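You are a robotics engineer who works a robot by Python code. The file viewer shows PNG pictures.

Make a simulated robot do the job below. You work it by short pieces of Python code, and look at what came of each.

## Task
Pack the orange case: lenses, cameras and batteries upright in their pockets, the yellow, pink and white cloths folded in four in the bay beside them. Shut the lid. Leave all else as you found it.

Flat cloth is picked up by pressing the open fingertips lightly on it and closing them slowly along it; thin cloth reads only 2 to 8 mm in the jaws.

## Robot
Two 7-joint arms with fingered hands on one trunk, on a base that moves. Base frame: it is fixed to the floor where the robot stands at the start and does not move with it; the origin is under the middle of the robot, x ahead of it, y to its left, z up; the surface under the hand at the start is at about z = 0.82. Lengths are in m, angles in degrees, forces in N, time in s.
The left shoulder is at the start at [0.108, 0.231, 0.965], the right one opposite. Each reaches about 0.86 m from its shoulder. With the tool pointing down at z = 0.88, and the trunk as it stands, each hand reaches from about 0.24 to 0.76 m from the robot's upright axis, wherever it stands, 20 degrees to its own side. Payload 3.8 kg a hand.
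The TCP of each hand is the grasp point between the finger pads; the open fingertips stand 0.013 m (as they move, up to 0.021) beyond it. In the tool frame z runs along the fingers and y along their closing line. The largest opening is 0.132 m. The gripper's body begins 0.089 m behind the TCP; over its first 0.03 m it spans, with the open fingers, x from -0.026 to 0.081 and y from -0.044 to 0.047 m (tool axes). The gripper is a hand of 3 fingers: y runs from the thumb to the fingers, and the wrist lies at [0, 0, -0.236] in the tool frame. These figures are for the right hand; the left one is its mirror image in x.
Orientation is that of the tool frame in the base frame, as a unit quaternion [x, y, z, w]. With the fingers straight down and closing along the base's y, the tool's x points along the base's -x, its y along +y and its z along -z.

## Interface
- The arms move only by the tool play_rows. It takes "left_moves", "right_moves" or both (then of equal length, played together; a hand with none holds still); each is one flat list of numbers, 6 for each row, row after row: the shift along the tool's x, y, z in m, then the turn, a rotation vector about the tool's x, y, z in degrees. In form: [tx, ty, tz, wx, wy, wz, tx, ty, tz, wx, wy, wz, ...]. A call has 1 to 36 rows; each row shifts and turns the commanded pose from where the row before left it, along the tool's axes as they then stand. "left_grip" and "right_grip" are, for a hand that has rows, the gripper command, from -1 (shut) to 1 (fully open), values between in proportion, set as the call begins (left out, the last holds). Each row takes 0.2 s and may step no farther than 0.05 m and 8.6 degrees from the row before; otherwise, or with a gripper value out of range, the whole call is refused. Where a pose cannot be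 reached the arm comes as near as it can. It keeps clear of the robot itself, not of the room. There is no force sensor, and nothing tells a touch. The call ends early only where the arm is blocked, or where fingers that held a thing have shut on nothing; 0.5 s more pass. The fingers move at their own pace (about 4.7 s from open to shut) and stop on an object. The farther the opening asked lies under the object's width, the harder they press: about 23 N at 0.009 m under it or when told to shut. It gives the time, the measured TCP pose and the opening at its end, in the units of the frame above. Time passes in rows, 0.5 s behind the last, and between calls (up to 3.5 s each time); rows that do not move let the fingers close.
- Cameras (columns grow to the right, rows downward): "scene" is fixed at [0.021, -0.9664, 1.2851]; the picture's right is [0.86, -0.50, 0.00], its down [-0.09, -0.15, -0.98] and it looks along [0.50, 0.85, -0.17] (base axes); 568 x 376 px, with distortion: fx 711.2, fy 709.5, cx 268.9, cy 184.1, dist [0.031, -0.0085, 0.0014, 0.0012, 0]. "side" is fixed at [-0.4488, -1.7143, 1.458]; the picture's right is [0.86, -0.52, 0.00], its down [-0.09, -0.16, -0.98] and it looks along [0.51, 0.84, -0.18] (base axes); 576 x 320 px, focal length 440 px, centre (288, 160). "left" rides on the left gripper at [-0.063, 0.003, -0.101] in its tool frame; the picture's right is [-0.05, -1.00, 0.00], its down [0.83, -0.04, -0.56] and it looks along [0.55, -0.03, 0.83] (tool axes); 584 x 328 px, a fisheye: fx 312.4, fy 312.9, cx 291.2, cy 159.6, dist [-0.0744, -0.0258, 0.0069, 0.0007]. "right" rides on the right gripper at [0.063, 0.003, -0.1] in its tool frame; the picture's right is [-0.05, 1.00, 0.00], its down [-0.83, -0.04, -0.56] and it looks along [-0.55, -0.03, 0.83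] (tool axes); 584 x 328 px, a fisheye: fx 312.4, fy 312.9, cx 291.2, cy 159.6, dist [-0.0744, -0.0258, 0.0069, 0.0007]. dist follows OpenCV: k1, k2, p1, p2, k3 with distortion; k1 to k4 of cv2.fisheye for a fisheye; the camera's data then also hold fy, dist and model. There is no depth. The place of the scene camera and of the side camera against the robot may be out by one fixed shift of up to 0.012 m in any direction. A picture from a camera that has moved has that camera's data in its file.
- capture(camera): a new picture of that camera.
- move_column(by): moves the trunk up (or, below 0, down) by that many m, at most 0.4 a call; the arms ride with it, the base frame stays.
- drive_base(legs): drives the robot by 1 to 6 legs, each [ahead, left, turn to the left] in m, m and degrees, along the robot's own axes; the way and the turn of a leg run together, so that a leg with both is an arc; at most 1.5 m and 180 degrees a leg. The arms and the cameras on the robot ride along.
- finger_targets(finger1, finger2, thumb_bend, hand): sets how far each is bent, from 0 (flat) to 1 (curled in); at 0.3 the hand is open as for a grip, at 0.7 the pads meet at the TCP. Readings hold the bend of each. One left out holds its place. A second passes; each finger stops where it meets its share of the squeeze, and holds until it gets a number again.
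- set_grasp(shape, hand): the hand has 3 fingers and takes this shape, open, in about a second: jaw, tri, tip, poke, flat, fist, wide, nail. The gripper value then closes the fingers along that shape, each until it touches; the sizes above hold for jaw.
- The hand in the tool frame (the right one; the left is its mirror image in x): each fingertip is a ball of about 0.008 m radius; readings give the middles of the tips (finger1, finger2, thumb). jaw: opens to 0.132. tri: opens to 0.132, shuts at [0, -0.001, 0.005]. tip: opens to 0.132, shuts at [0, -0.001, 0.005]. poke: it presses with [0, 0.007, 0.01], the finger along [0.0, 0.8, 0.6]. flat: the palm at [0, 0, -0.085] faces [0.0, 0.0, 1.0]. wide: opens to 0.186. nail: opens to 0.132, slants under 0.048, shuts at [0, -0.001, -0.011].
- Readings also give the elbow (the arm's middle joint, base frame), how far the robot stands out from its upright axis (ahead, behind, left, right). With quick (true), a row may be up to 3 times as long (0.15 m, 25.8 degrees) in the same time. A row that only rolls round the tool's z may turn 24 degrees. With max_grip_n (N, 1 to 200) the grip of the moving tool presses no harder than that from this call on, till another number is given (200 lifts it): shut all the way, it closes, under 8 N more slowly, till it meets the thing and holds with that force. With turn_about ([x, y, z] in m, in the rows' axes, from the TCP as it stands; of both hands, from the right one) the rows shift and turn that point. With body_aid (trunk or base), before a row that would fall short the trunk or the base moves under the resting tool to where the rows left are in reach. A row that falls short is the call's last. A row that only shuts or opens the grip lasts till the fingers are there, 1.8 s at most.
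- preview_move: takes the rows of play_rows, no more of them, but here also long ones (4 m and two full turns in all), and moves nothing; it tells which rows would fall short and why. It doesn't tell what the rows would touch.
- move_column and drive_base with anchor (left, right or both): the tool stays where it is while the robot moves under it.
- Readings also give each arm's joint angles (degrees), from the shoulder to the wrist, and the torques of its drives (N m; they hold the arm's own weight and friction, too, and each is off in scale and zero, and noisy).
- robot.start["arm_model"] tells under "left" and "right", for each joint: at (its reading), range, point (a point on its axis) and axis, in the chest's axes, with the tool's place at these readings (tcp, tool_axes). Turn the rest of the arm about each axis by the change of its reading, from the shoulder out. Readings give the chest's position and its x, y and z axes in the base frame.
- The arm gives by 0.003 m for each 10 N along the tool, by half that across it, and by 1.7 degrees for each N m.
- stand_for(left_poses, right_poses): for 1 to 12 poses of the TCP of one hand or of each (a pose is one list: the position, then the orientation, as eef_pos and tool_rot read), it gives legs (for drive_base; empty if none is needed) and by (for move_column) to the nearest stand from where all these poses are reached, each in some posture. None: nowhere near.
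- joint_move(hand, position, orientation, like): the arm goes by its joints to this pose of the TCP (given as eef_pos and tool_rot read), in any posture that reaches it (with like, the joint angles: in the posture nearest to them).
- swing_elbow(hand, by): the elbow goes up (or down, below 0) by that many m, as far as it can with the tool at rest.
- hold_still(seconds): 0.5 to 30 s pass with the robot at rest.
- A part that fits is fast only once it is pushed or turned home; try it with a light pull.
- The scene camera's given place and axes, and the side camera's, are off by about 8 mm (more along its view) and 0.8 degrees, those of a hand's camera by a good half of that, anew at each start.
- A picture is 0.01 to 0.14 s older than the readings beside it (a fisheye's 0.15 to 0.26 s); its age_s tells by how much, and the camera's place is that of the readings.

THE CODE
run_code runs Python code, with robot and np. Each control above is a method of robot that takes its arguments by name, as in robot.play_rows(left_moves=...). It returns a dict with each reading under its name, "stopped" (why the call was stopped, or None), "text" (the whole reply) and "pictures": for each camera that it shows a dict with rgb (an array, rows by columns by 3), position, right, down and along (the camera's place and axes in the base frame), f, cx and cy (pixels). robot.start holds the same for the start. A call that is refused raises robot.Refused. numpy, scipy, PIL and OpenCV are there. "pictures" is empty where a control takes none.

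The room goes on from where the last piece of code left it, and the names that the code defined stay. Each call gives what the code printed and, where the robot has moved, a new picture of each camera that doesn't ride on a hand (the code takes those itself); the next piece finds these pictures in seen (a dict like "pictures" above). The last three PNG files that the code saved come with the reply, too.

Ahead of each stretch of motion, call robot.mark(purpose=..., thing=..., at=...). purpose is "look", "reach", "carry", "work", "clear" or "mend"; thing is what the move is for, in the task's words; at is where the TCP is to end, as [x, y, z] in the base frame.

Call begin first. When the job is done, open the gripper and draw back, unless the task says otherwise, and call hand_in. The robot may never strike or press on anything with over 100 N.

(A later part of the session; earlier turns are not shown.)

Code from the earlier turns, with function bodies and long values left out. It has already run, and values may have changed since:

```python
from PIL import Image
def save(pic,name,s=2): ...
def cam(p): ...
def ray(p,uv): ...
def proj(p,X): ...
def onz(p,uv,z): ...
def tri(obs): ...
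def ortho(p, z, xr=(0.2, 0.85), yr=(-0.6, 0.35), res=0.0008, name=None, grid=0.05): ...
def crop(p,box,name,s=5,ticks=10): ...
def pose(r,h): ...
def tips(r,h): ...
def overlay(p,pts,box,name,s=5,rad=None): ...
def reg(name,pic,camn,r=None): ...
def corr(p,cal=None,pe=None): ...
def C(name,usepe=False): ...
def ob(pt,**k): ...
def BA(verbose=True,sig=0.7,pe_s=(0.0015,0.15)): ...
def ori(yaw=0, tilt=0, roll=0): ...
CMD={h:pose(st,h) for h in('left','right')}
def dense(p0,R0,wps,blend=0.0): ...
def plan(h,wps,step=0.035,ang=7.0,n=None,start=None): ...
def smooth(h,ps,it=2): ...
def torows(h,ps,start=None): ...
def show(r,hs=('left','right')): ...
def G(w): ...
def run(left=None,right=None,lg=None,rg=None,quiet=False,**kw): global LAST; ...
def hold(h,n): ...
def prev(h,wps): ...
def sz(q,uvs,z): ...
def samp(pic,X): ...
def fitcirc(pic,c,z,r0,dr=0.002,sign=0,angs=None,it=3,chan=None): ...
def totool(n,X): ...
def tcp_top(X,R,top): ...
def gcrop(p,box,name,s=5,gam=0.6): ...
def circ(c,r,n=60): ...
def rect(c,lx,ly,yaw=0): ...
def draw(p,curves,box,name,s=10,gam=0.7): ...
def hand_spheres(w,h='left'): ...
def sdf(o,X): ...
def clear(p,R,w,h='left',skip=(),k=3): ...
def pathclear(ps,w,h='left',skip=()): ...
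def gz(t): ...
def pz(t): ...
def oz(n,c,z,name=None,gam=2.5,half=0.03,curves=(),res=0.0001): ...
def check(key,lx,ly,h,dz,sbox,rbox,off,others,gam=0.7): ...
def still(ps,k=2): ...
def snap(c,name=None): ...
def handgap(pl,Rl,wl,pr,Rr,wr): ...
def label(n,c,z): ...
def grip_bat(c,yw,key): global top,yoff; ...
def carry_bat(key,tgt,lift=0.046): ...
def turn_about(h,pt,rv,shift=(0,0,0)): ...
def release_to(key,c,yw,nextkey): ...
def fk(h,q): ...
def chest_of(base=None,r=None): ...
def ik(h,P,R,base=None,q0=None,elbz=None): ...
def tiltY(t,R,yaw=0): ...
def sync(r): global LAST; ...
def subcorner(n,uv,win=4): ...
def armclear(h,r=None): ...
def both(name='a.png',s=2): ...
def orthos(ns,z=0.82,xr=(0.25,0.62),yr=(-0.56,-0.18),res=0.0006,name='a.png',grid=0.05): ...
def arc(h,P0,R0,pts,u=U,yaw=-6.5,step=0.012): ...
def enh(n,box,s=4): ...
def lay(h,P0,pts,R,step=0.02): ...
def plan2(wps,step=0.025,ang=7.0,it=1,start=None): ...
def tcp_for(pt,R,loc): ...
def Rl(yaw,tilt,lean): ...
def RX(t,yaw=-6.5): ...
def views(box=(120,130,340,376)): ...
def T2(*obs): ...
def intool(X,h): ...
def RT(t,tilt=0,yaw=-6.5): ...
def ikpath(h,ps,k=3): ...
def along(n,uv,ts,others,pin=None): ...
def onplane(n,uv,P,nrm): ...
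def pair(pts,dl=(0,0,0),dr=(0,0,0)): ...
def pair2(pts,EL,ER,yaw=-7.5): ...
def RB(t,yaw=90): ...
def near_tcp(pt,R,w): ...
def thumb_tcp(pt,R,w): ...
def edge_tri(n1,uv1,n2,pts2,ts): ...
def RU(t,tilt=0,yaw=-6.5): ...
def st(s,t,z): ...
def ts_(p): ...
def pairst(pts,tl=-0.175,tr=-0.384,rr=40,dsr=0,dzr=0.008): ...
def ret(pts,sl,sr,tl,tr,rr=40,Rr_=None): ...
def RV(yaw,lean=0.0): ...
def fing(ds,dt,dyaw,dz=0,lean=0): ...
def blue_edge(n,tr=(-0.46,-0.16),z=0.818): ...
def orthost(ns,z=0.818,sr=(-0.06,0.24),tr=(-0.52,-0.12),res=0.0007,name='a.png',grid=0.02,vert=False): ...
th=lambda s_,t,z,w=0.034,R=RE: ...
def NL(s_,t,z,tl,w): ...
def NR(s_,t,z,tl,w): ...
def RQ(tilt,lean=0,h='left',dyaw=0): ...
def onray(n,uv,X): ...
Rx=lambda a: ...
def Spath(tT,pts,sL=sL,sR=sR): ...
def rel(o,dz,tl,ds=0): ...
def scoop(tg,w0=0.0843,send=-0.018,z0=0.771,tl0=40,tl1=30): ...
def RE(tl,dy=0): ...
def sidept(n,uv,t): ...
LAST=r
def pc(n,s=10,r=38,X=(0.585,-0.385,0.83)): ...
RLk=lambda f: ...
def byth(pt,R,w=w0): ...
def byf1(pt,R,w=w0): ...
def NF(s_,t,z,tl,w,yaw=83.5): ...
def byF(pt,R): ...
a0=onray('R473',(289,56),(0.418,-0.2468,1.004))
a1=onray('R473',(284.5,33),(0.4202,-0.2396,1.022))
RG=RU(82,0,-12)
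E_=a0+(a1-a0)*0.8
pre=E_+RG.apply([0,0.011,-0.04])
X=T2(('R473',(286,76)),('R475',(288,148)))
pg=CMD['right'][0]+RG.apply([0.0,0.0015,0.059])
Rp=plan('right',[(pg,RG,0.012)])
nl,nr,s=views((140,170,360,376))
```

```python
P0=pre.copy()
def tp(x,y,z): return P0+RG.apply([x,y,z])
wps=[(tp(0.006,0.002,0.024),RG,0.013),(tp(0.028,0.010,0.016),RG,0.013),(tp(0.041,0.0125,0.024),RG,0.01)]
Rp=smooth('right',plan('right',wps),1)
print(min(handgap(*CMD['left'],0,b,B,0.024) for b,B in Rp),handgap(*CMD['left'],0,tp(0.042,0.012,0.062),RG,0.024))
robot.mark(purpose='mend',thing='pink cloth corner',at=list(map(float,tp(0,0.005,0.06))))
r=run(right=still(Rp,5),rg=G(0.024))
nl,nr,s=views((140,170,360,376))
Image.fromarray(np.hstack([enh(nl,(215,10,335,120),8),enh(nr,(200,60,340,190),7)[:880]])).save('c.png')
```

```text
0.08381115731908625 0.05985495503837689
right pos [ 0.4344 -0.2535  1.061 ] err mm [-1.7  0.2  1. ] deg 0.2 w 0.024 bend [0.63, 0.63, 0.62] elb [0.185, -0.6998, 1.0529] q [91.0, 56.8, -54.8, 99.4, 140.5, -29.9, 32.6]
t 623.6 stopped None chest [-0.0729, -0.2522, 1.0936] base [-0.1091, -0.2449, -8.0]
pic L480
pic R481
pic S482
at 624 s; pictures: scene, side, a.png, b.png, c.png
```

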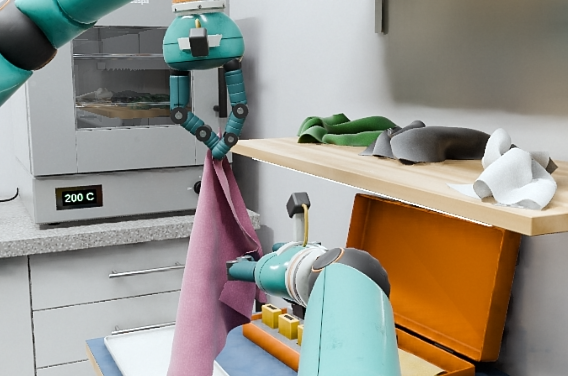

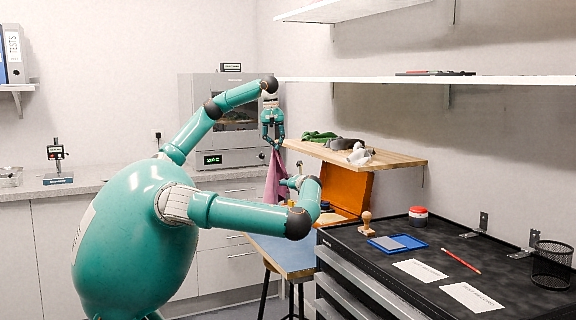

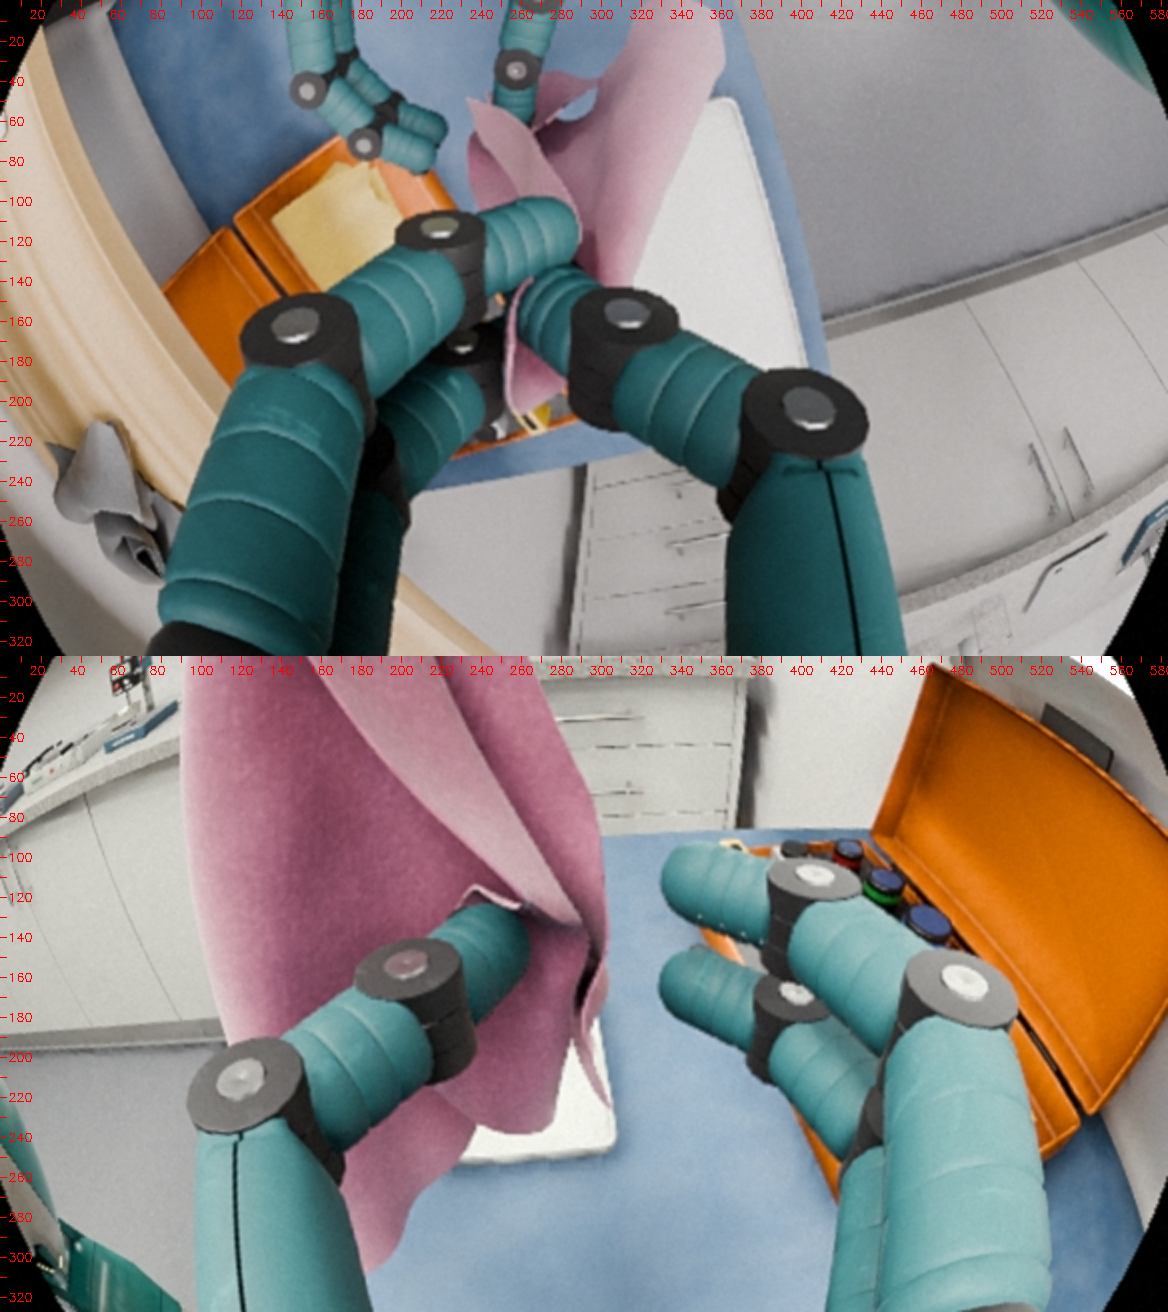

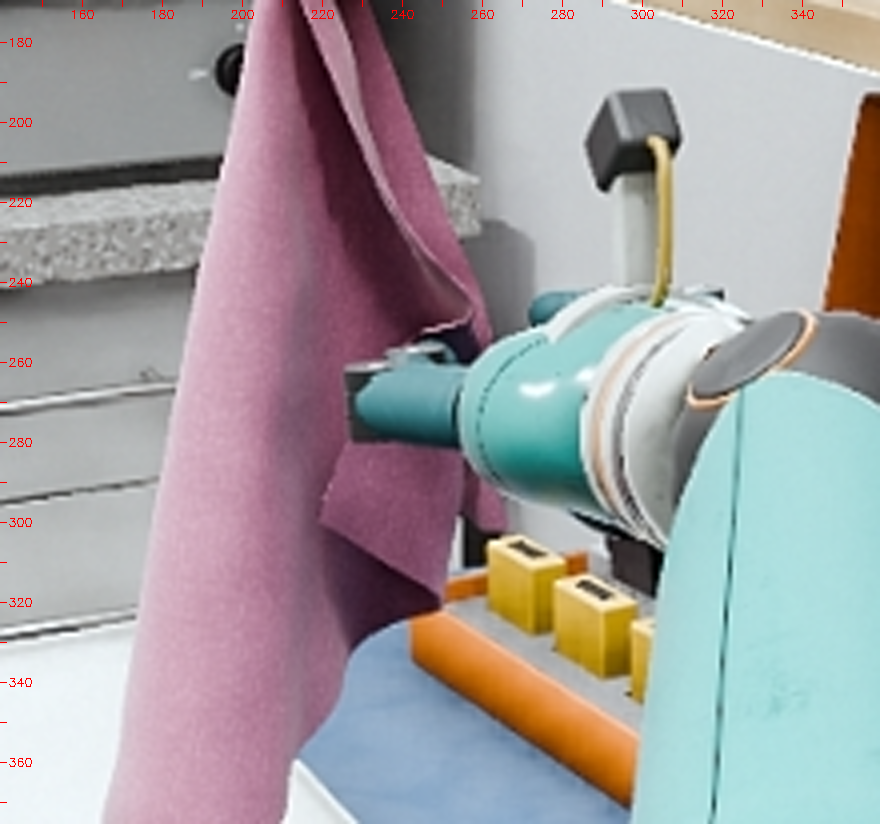

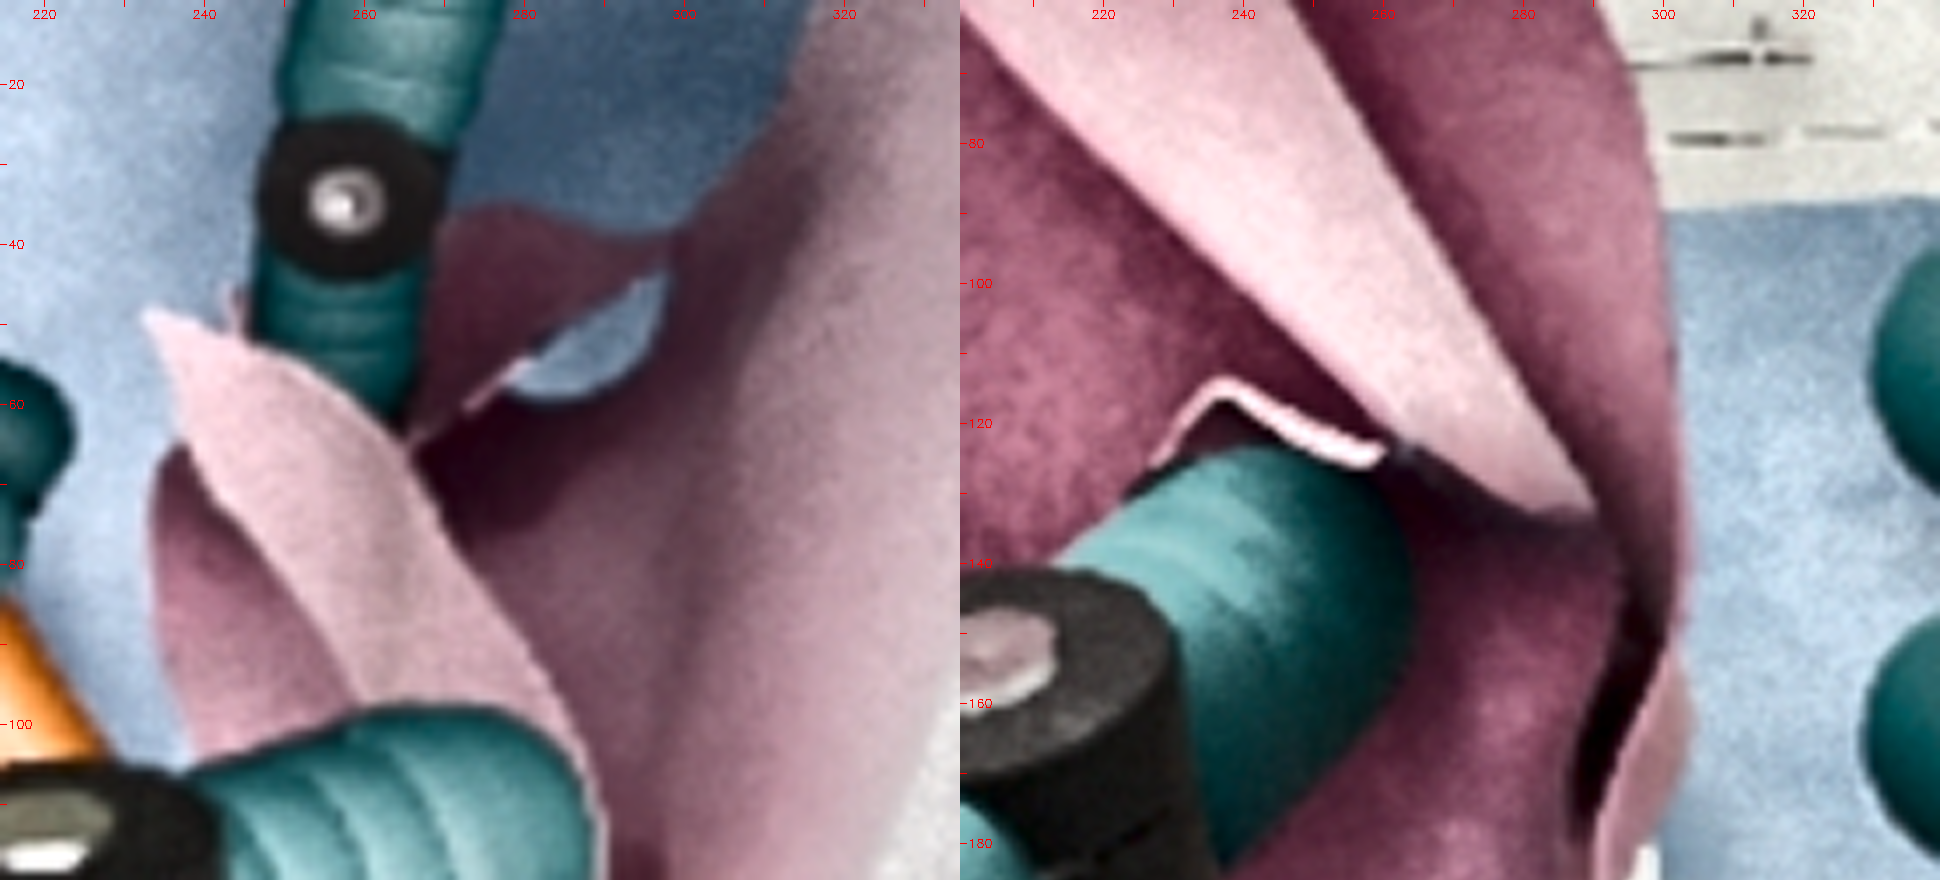

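```python
wps=[(tp(0.034,0.006,0.0),RG,0.013),(tp(0.036,0.010,-0.014),RG,0.01)]
Rp=plan('right',wps)
r=run(right=still(Rp,7))
nl,nr,s=views((140,170,360,376))
Image.fromarray(np.hstack([enh(nl,(215,0,335,110),8),enh(nr,(190,60,330,200),7)[:880]])).save('c.png')
```

```text
right pos [ 0.4244 -0.29    1.0609] err mm [-1.3  0.7  0.6] deg 0.3 w 0.024 bend [0.63, 0.63, 0.62] elb [0.162, -0.7231, 1.048] q [86.4, 61.3, -50.3, 101.7, 142.4, -33.4, 30.7]
t 626.5 stopped None chest [-0.0729, -0.2522, 1.0936] base [-0.1091, -0.2449, -8.0]
pic L483
pic R484
pic S485
at 627 s; pictures: scene, side, a.png, b.png, c.png
```

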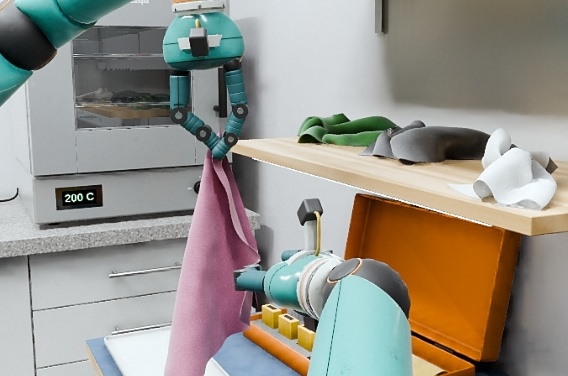

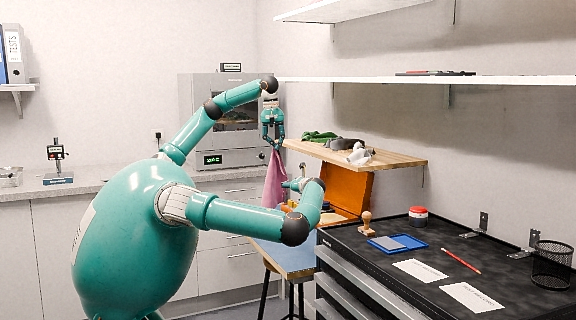

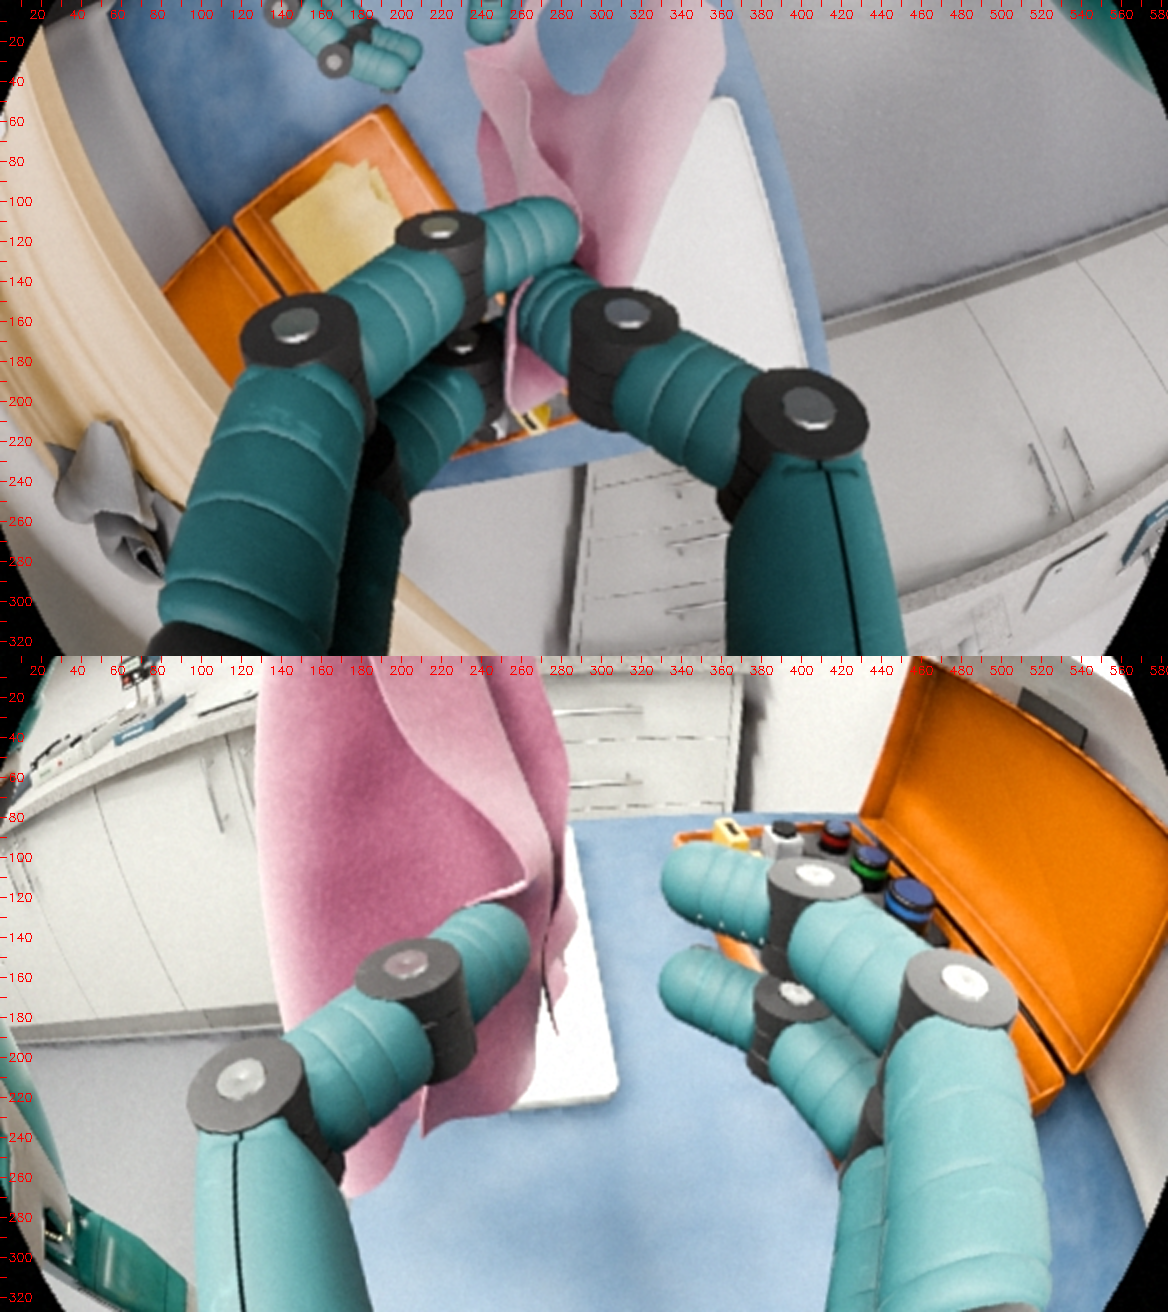

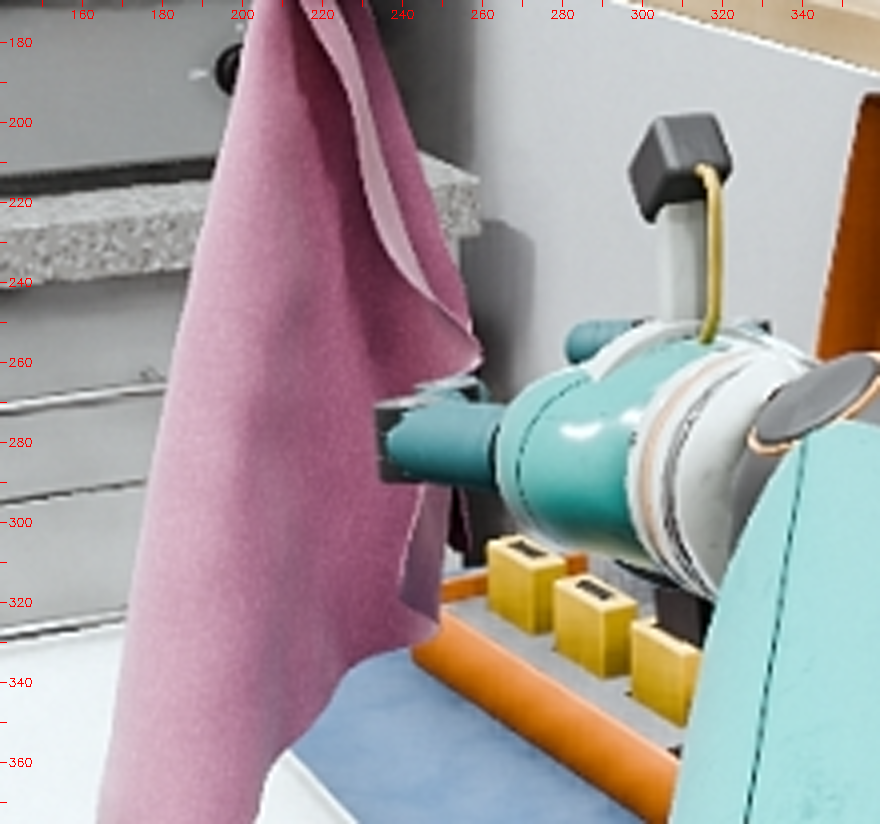

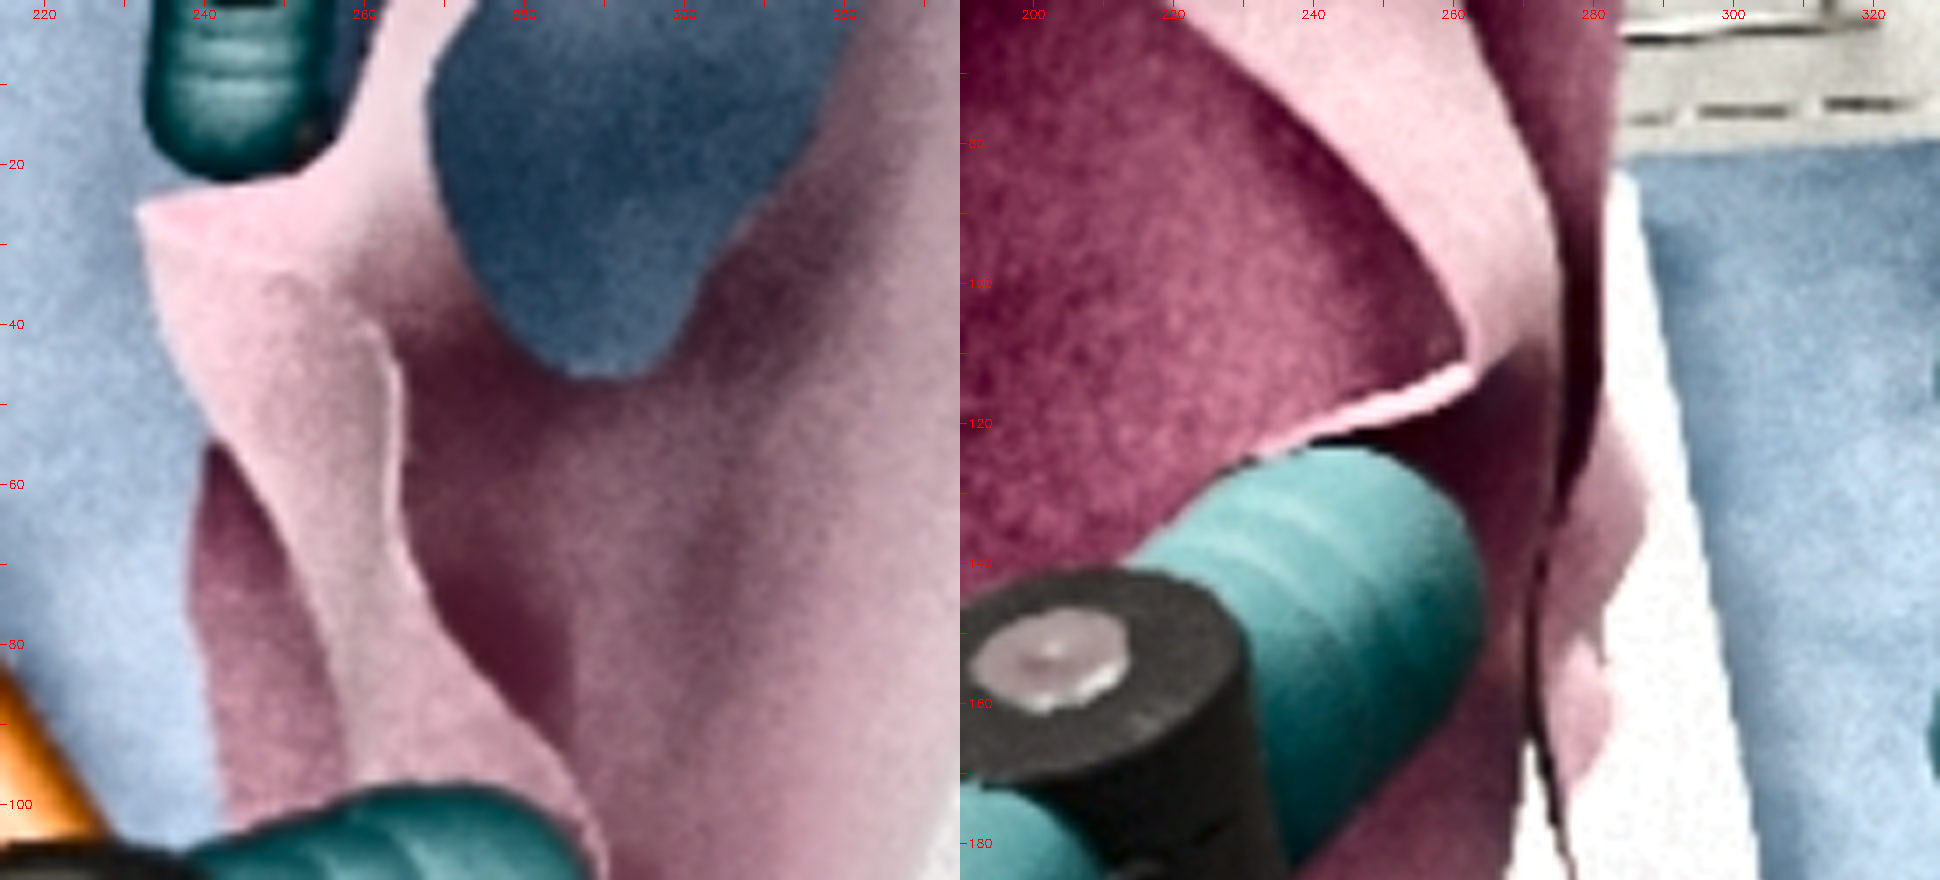

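```python
import linecache
nl,nr,s=views((140,170,360,376))
Image.fromarray(np.hstack([enh(nl,(215,0,335,110),8),enh(nr,(190,60,330,200),7)[:880]])).save('c.png')
```

```text
pic L486
pic R487
pic S488
at 627 s; pictures: a.png, b.png, c.png
```

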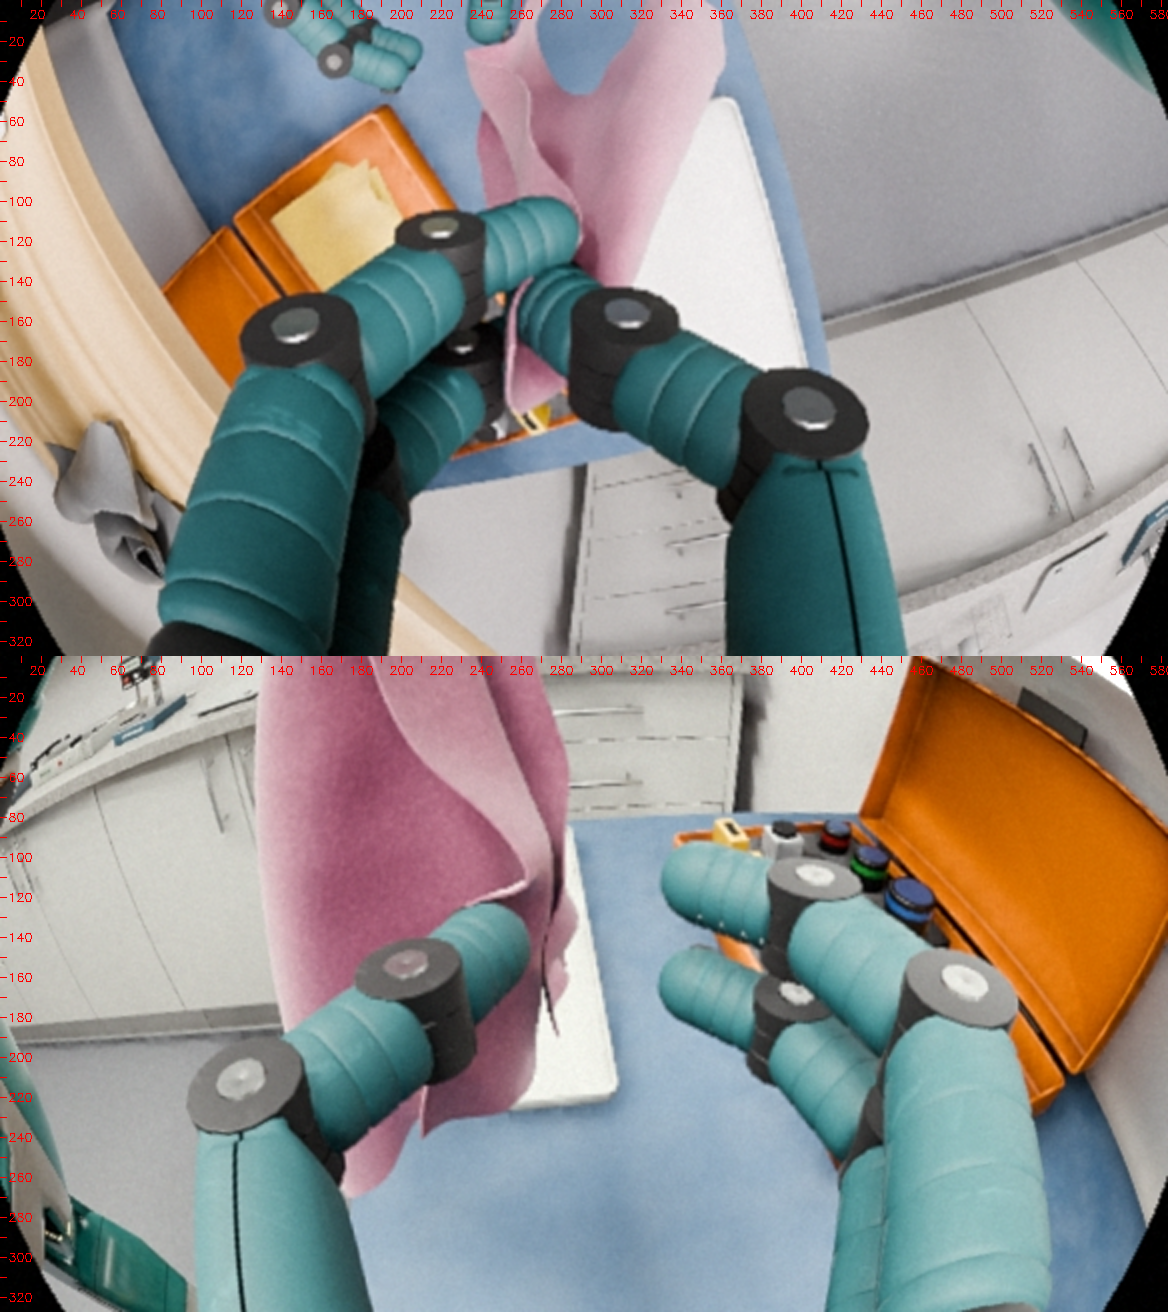

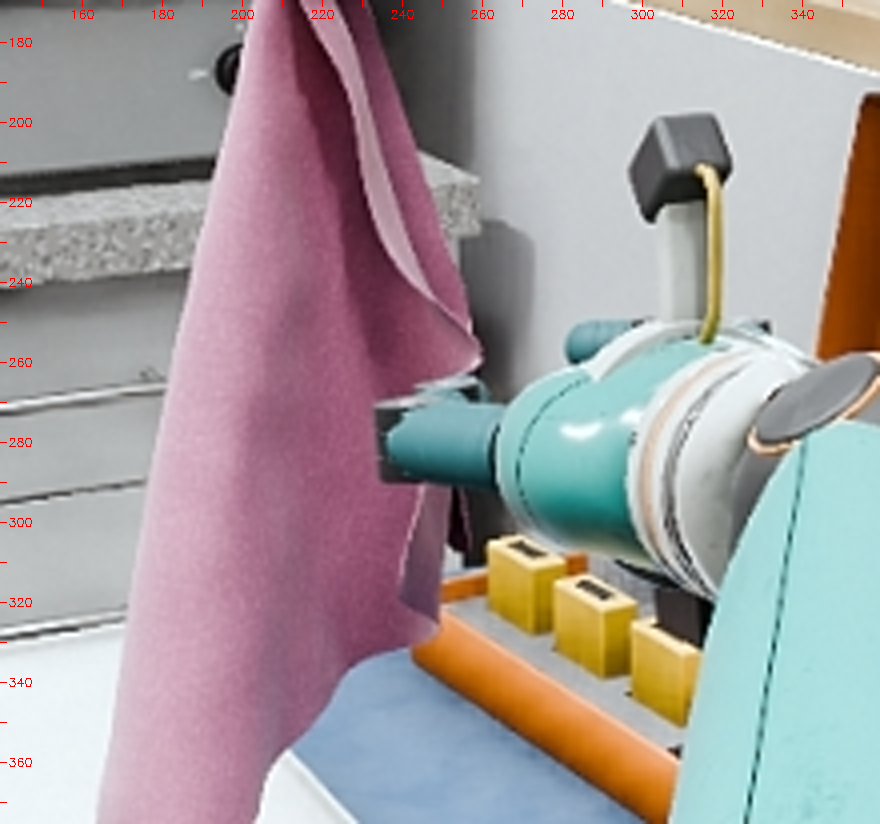

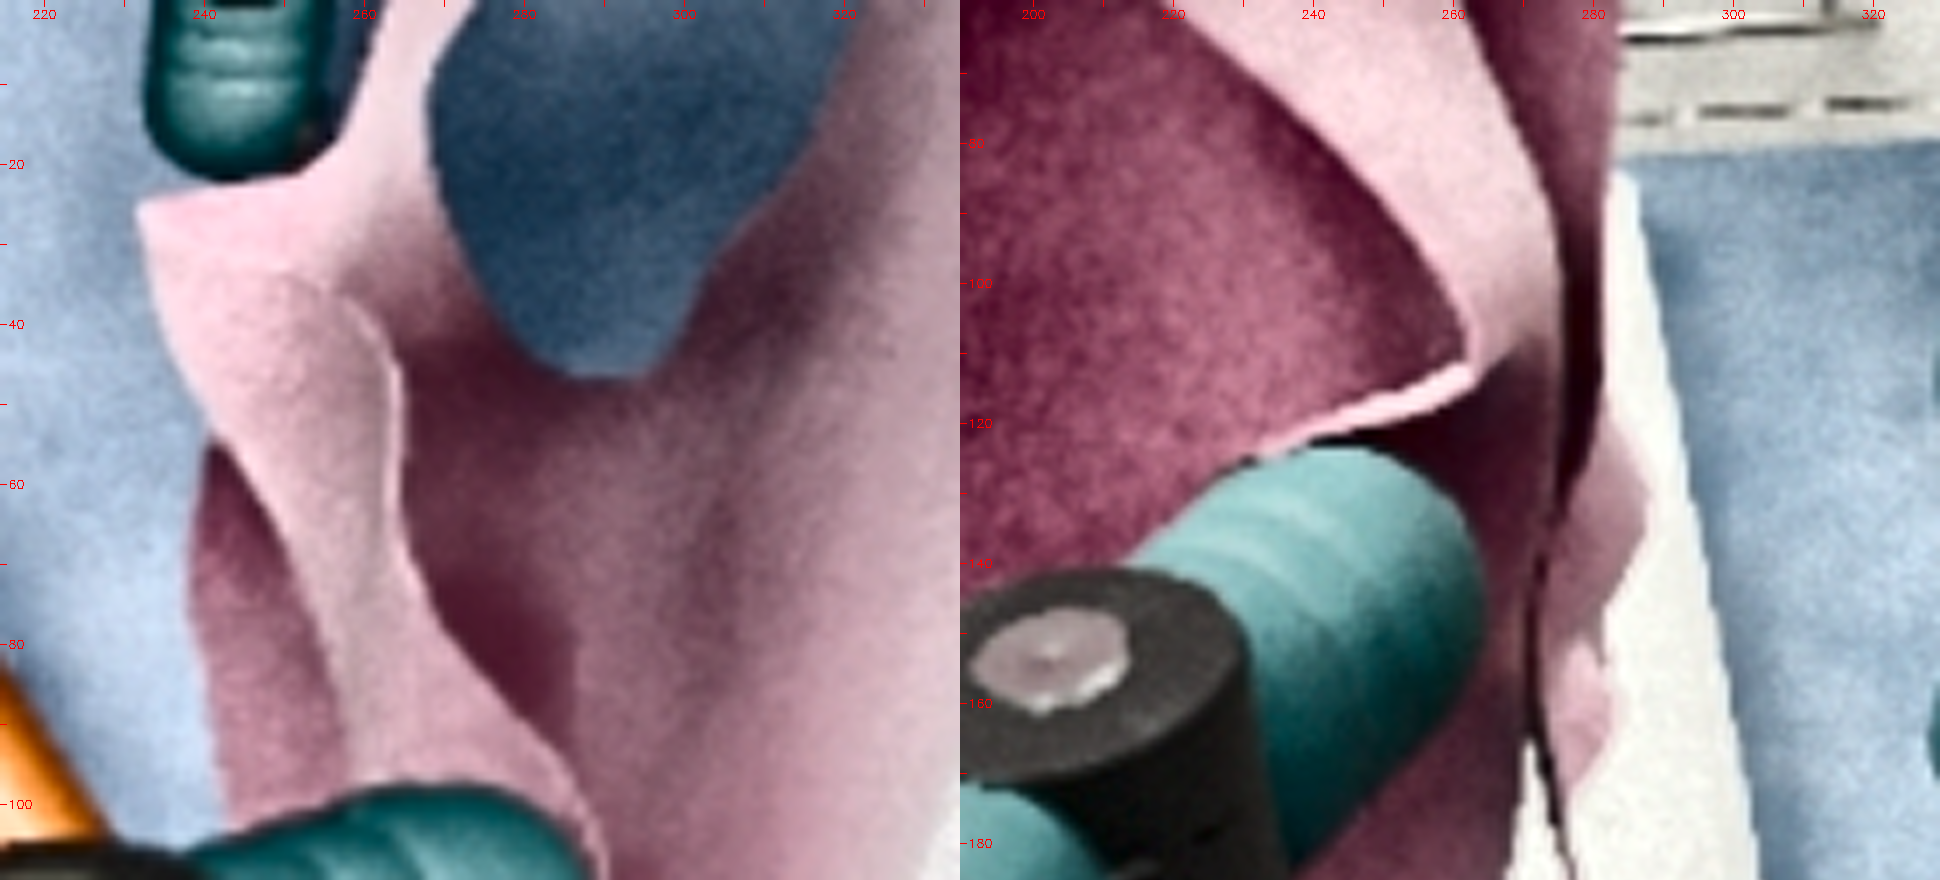

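```python
wps=[(tp(0.018,0.014,-0.028),RG,0.014),(tp(0.010,0.016,-0.045),RG,0.012)]
Rp=smooth('right',plan('right',wps),1)
print(pathclear(Rp,0.024,'right'))
robot.mark(purpose='mend',thing='pink cloth corner',at=list(map(float,wps[-1][0])))
r=run(right=still(Rp,7))
nl,nr,s=views((140,170,360,376))
Image.fromarray(np.hstack([enh(nl,(215,0,345,110),7),enh(nr,(170,50,310,200),6)[:770]])).save('c.png')
```

```text
[('chest', 69.1), ('stamp', 91.1), ('shelf', 100.0), ('table', 178.6)]
right pos [ 0.4229 -0.3244  1.0397] err mm [-1.5  1.1  0.8] deg 0.3 w 0.024 bend [0.63, 0.63, 0.62] elb [0.1421, -0.735, 1.022] q [78.5, 62.0, -43.1, 100.9, 141.3, -38.8, 28.0]
t 628.9 stopped None chest [-0.073, -0.2521, 1.0925] base [-0.1091, -0.2449, -8.0]
pic L489
pic R490
pic S491
at 630 s; pictures: scene, side, a.png, b.png, c.png
```

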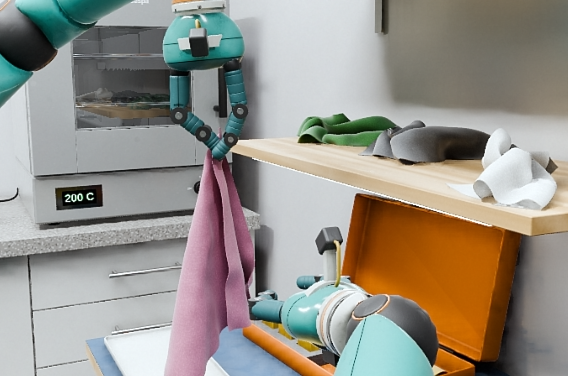

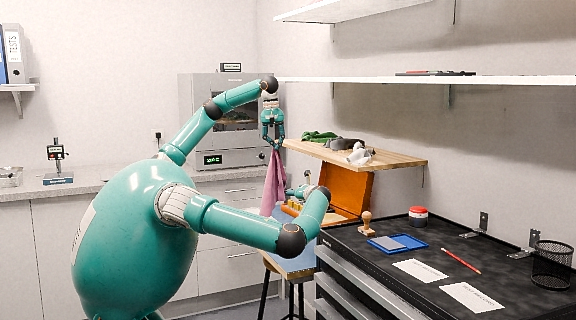

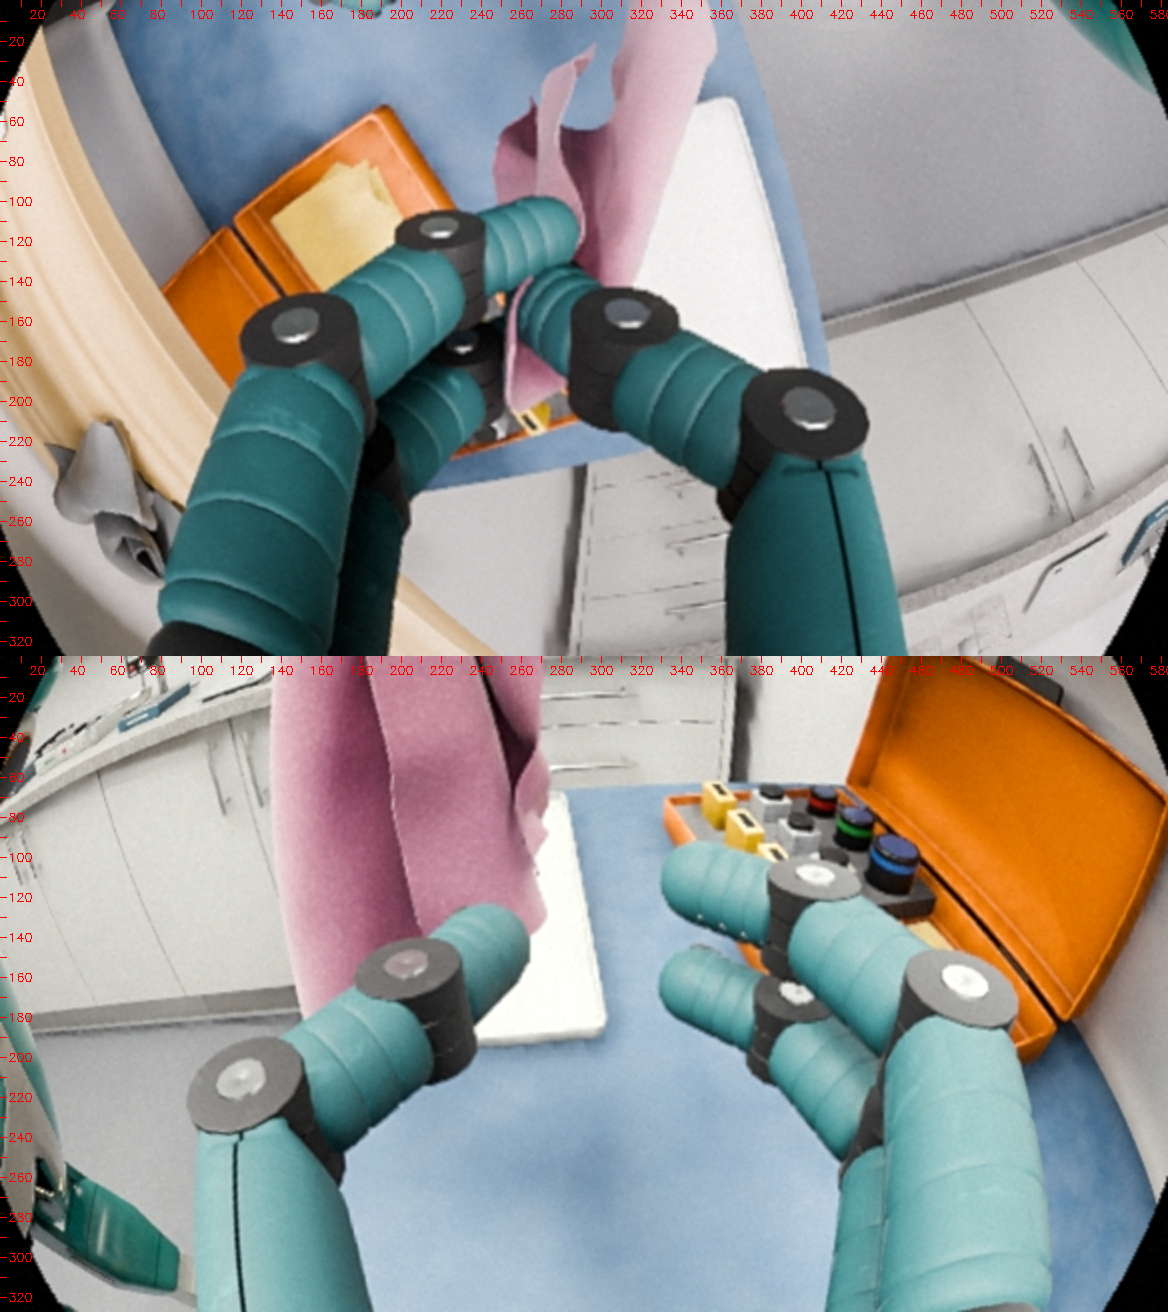

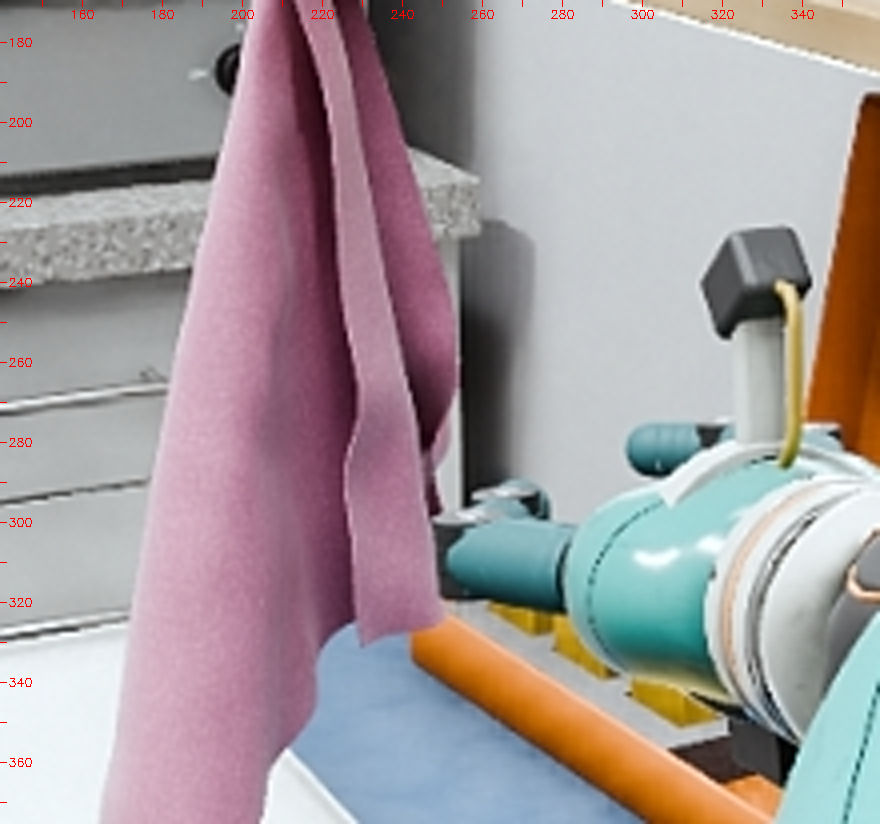

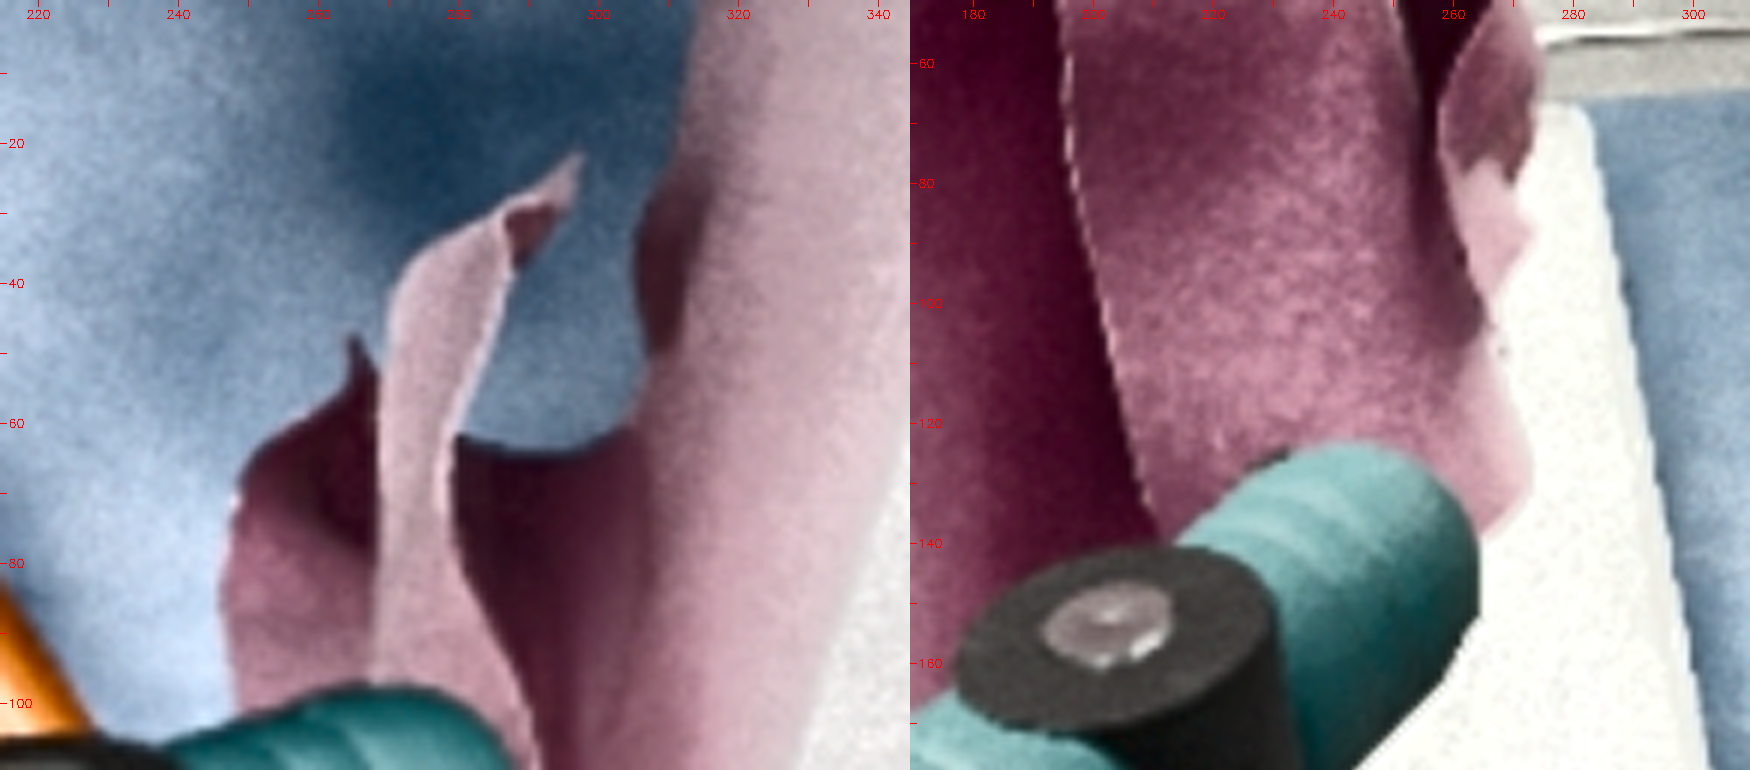

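```python
c2=T2(('L489',(297,22)),('S491',(229.5,331)))
print('C2 in P0 frame',RG.inv().apply(c2-P0).round(4), 'dist',np.linalg.norm(c2-CMD['left'][0]))
a=T2(('L489',(265,47)),('R490',(267,108)))
print('A in P0',RG.inv().apply(a-P0).round(4), 'dist',np.linalg.norm(a-CMD['left'][0]))
Image.fromarray(enh('L489',(230,0,380,150),6)).save('a.png')
Image.fromarray(enh('S491',(150,130,280,376),4)).save('b.png')
Image.fromarray(enh('R490',(120,0,300,220),4)).save('c.png')
```

```text
[ 0.3937 -0.2434  0.9751] [0.0013, 0.0013]
C2 in P0 frame [-0.0429 -0.0311  0.0371] dist 0.2202404151050653
[ 0.4246 -0.2397  1.0063] [0.0026, 0.0026]
A in P0 [-0.0106 -0.0017  0.0427] dist 0.19204331612123232
at 630 s; pictures: a.png, b.png, c.png
```

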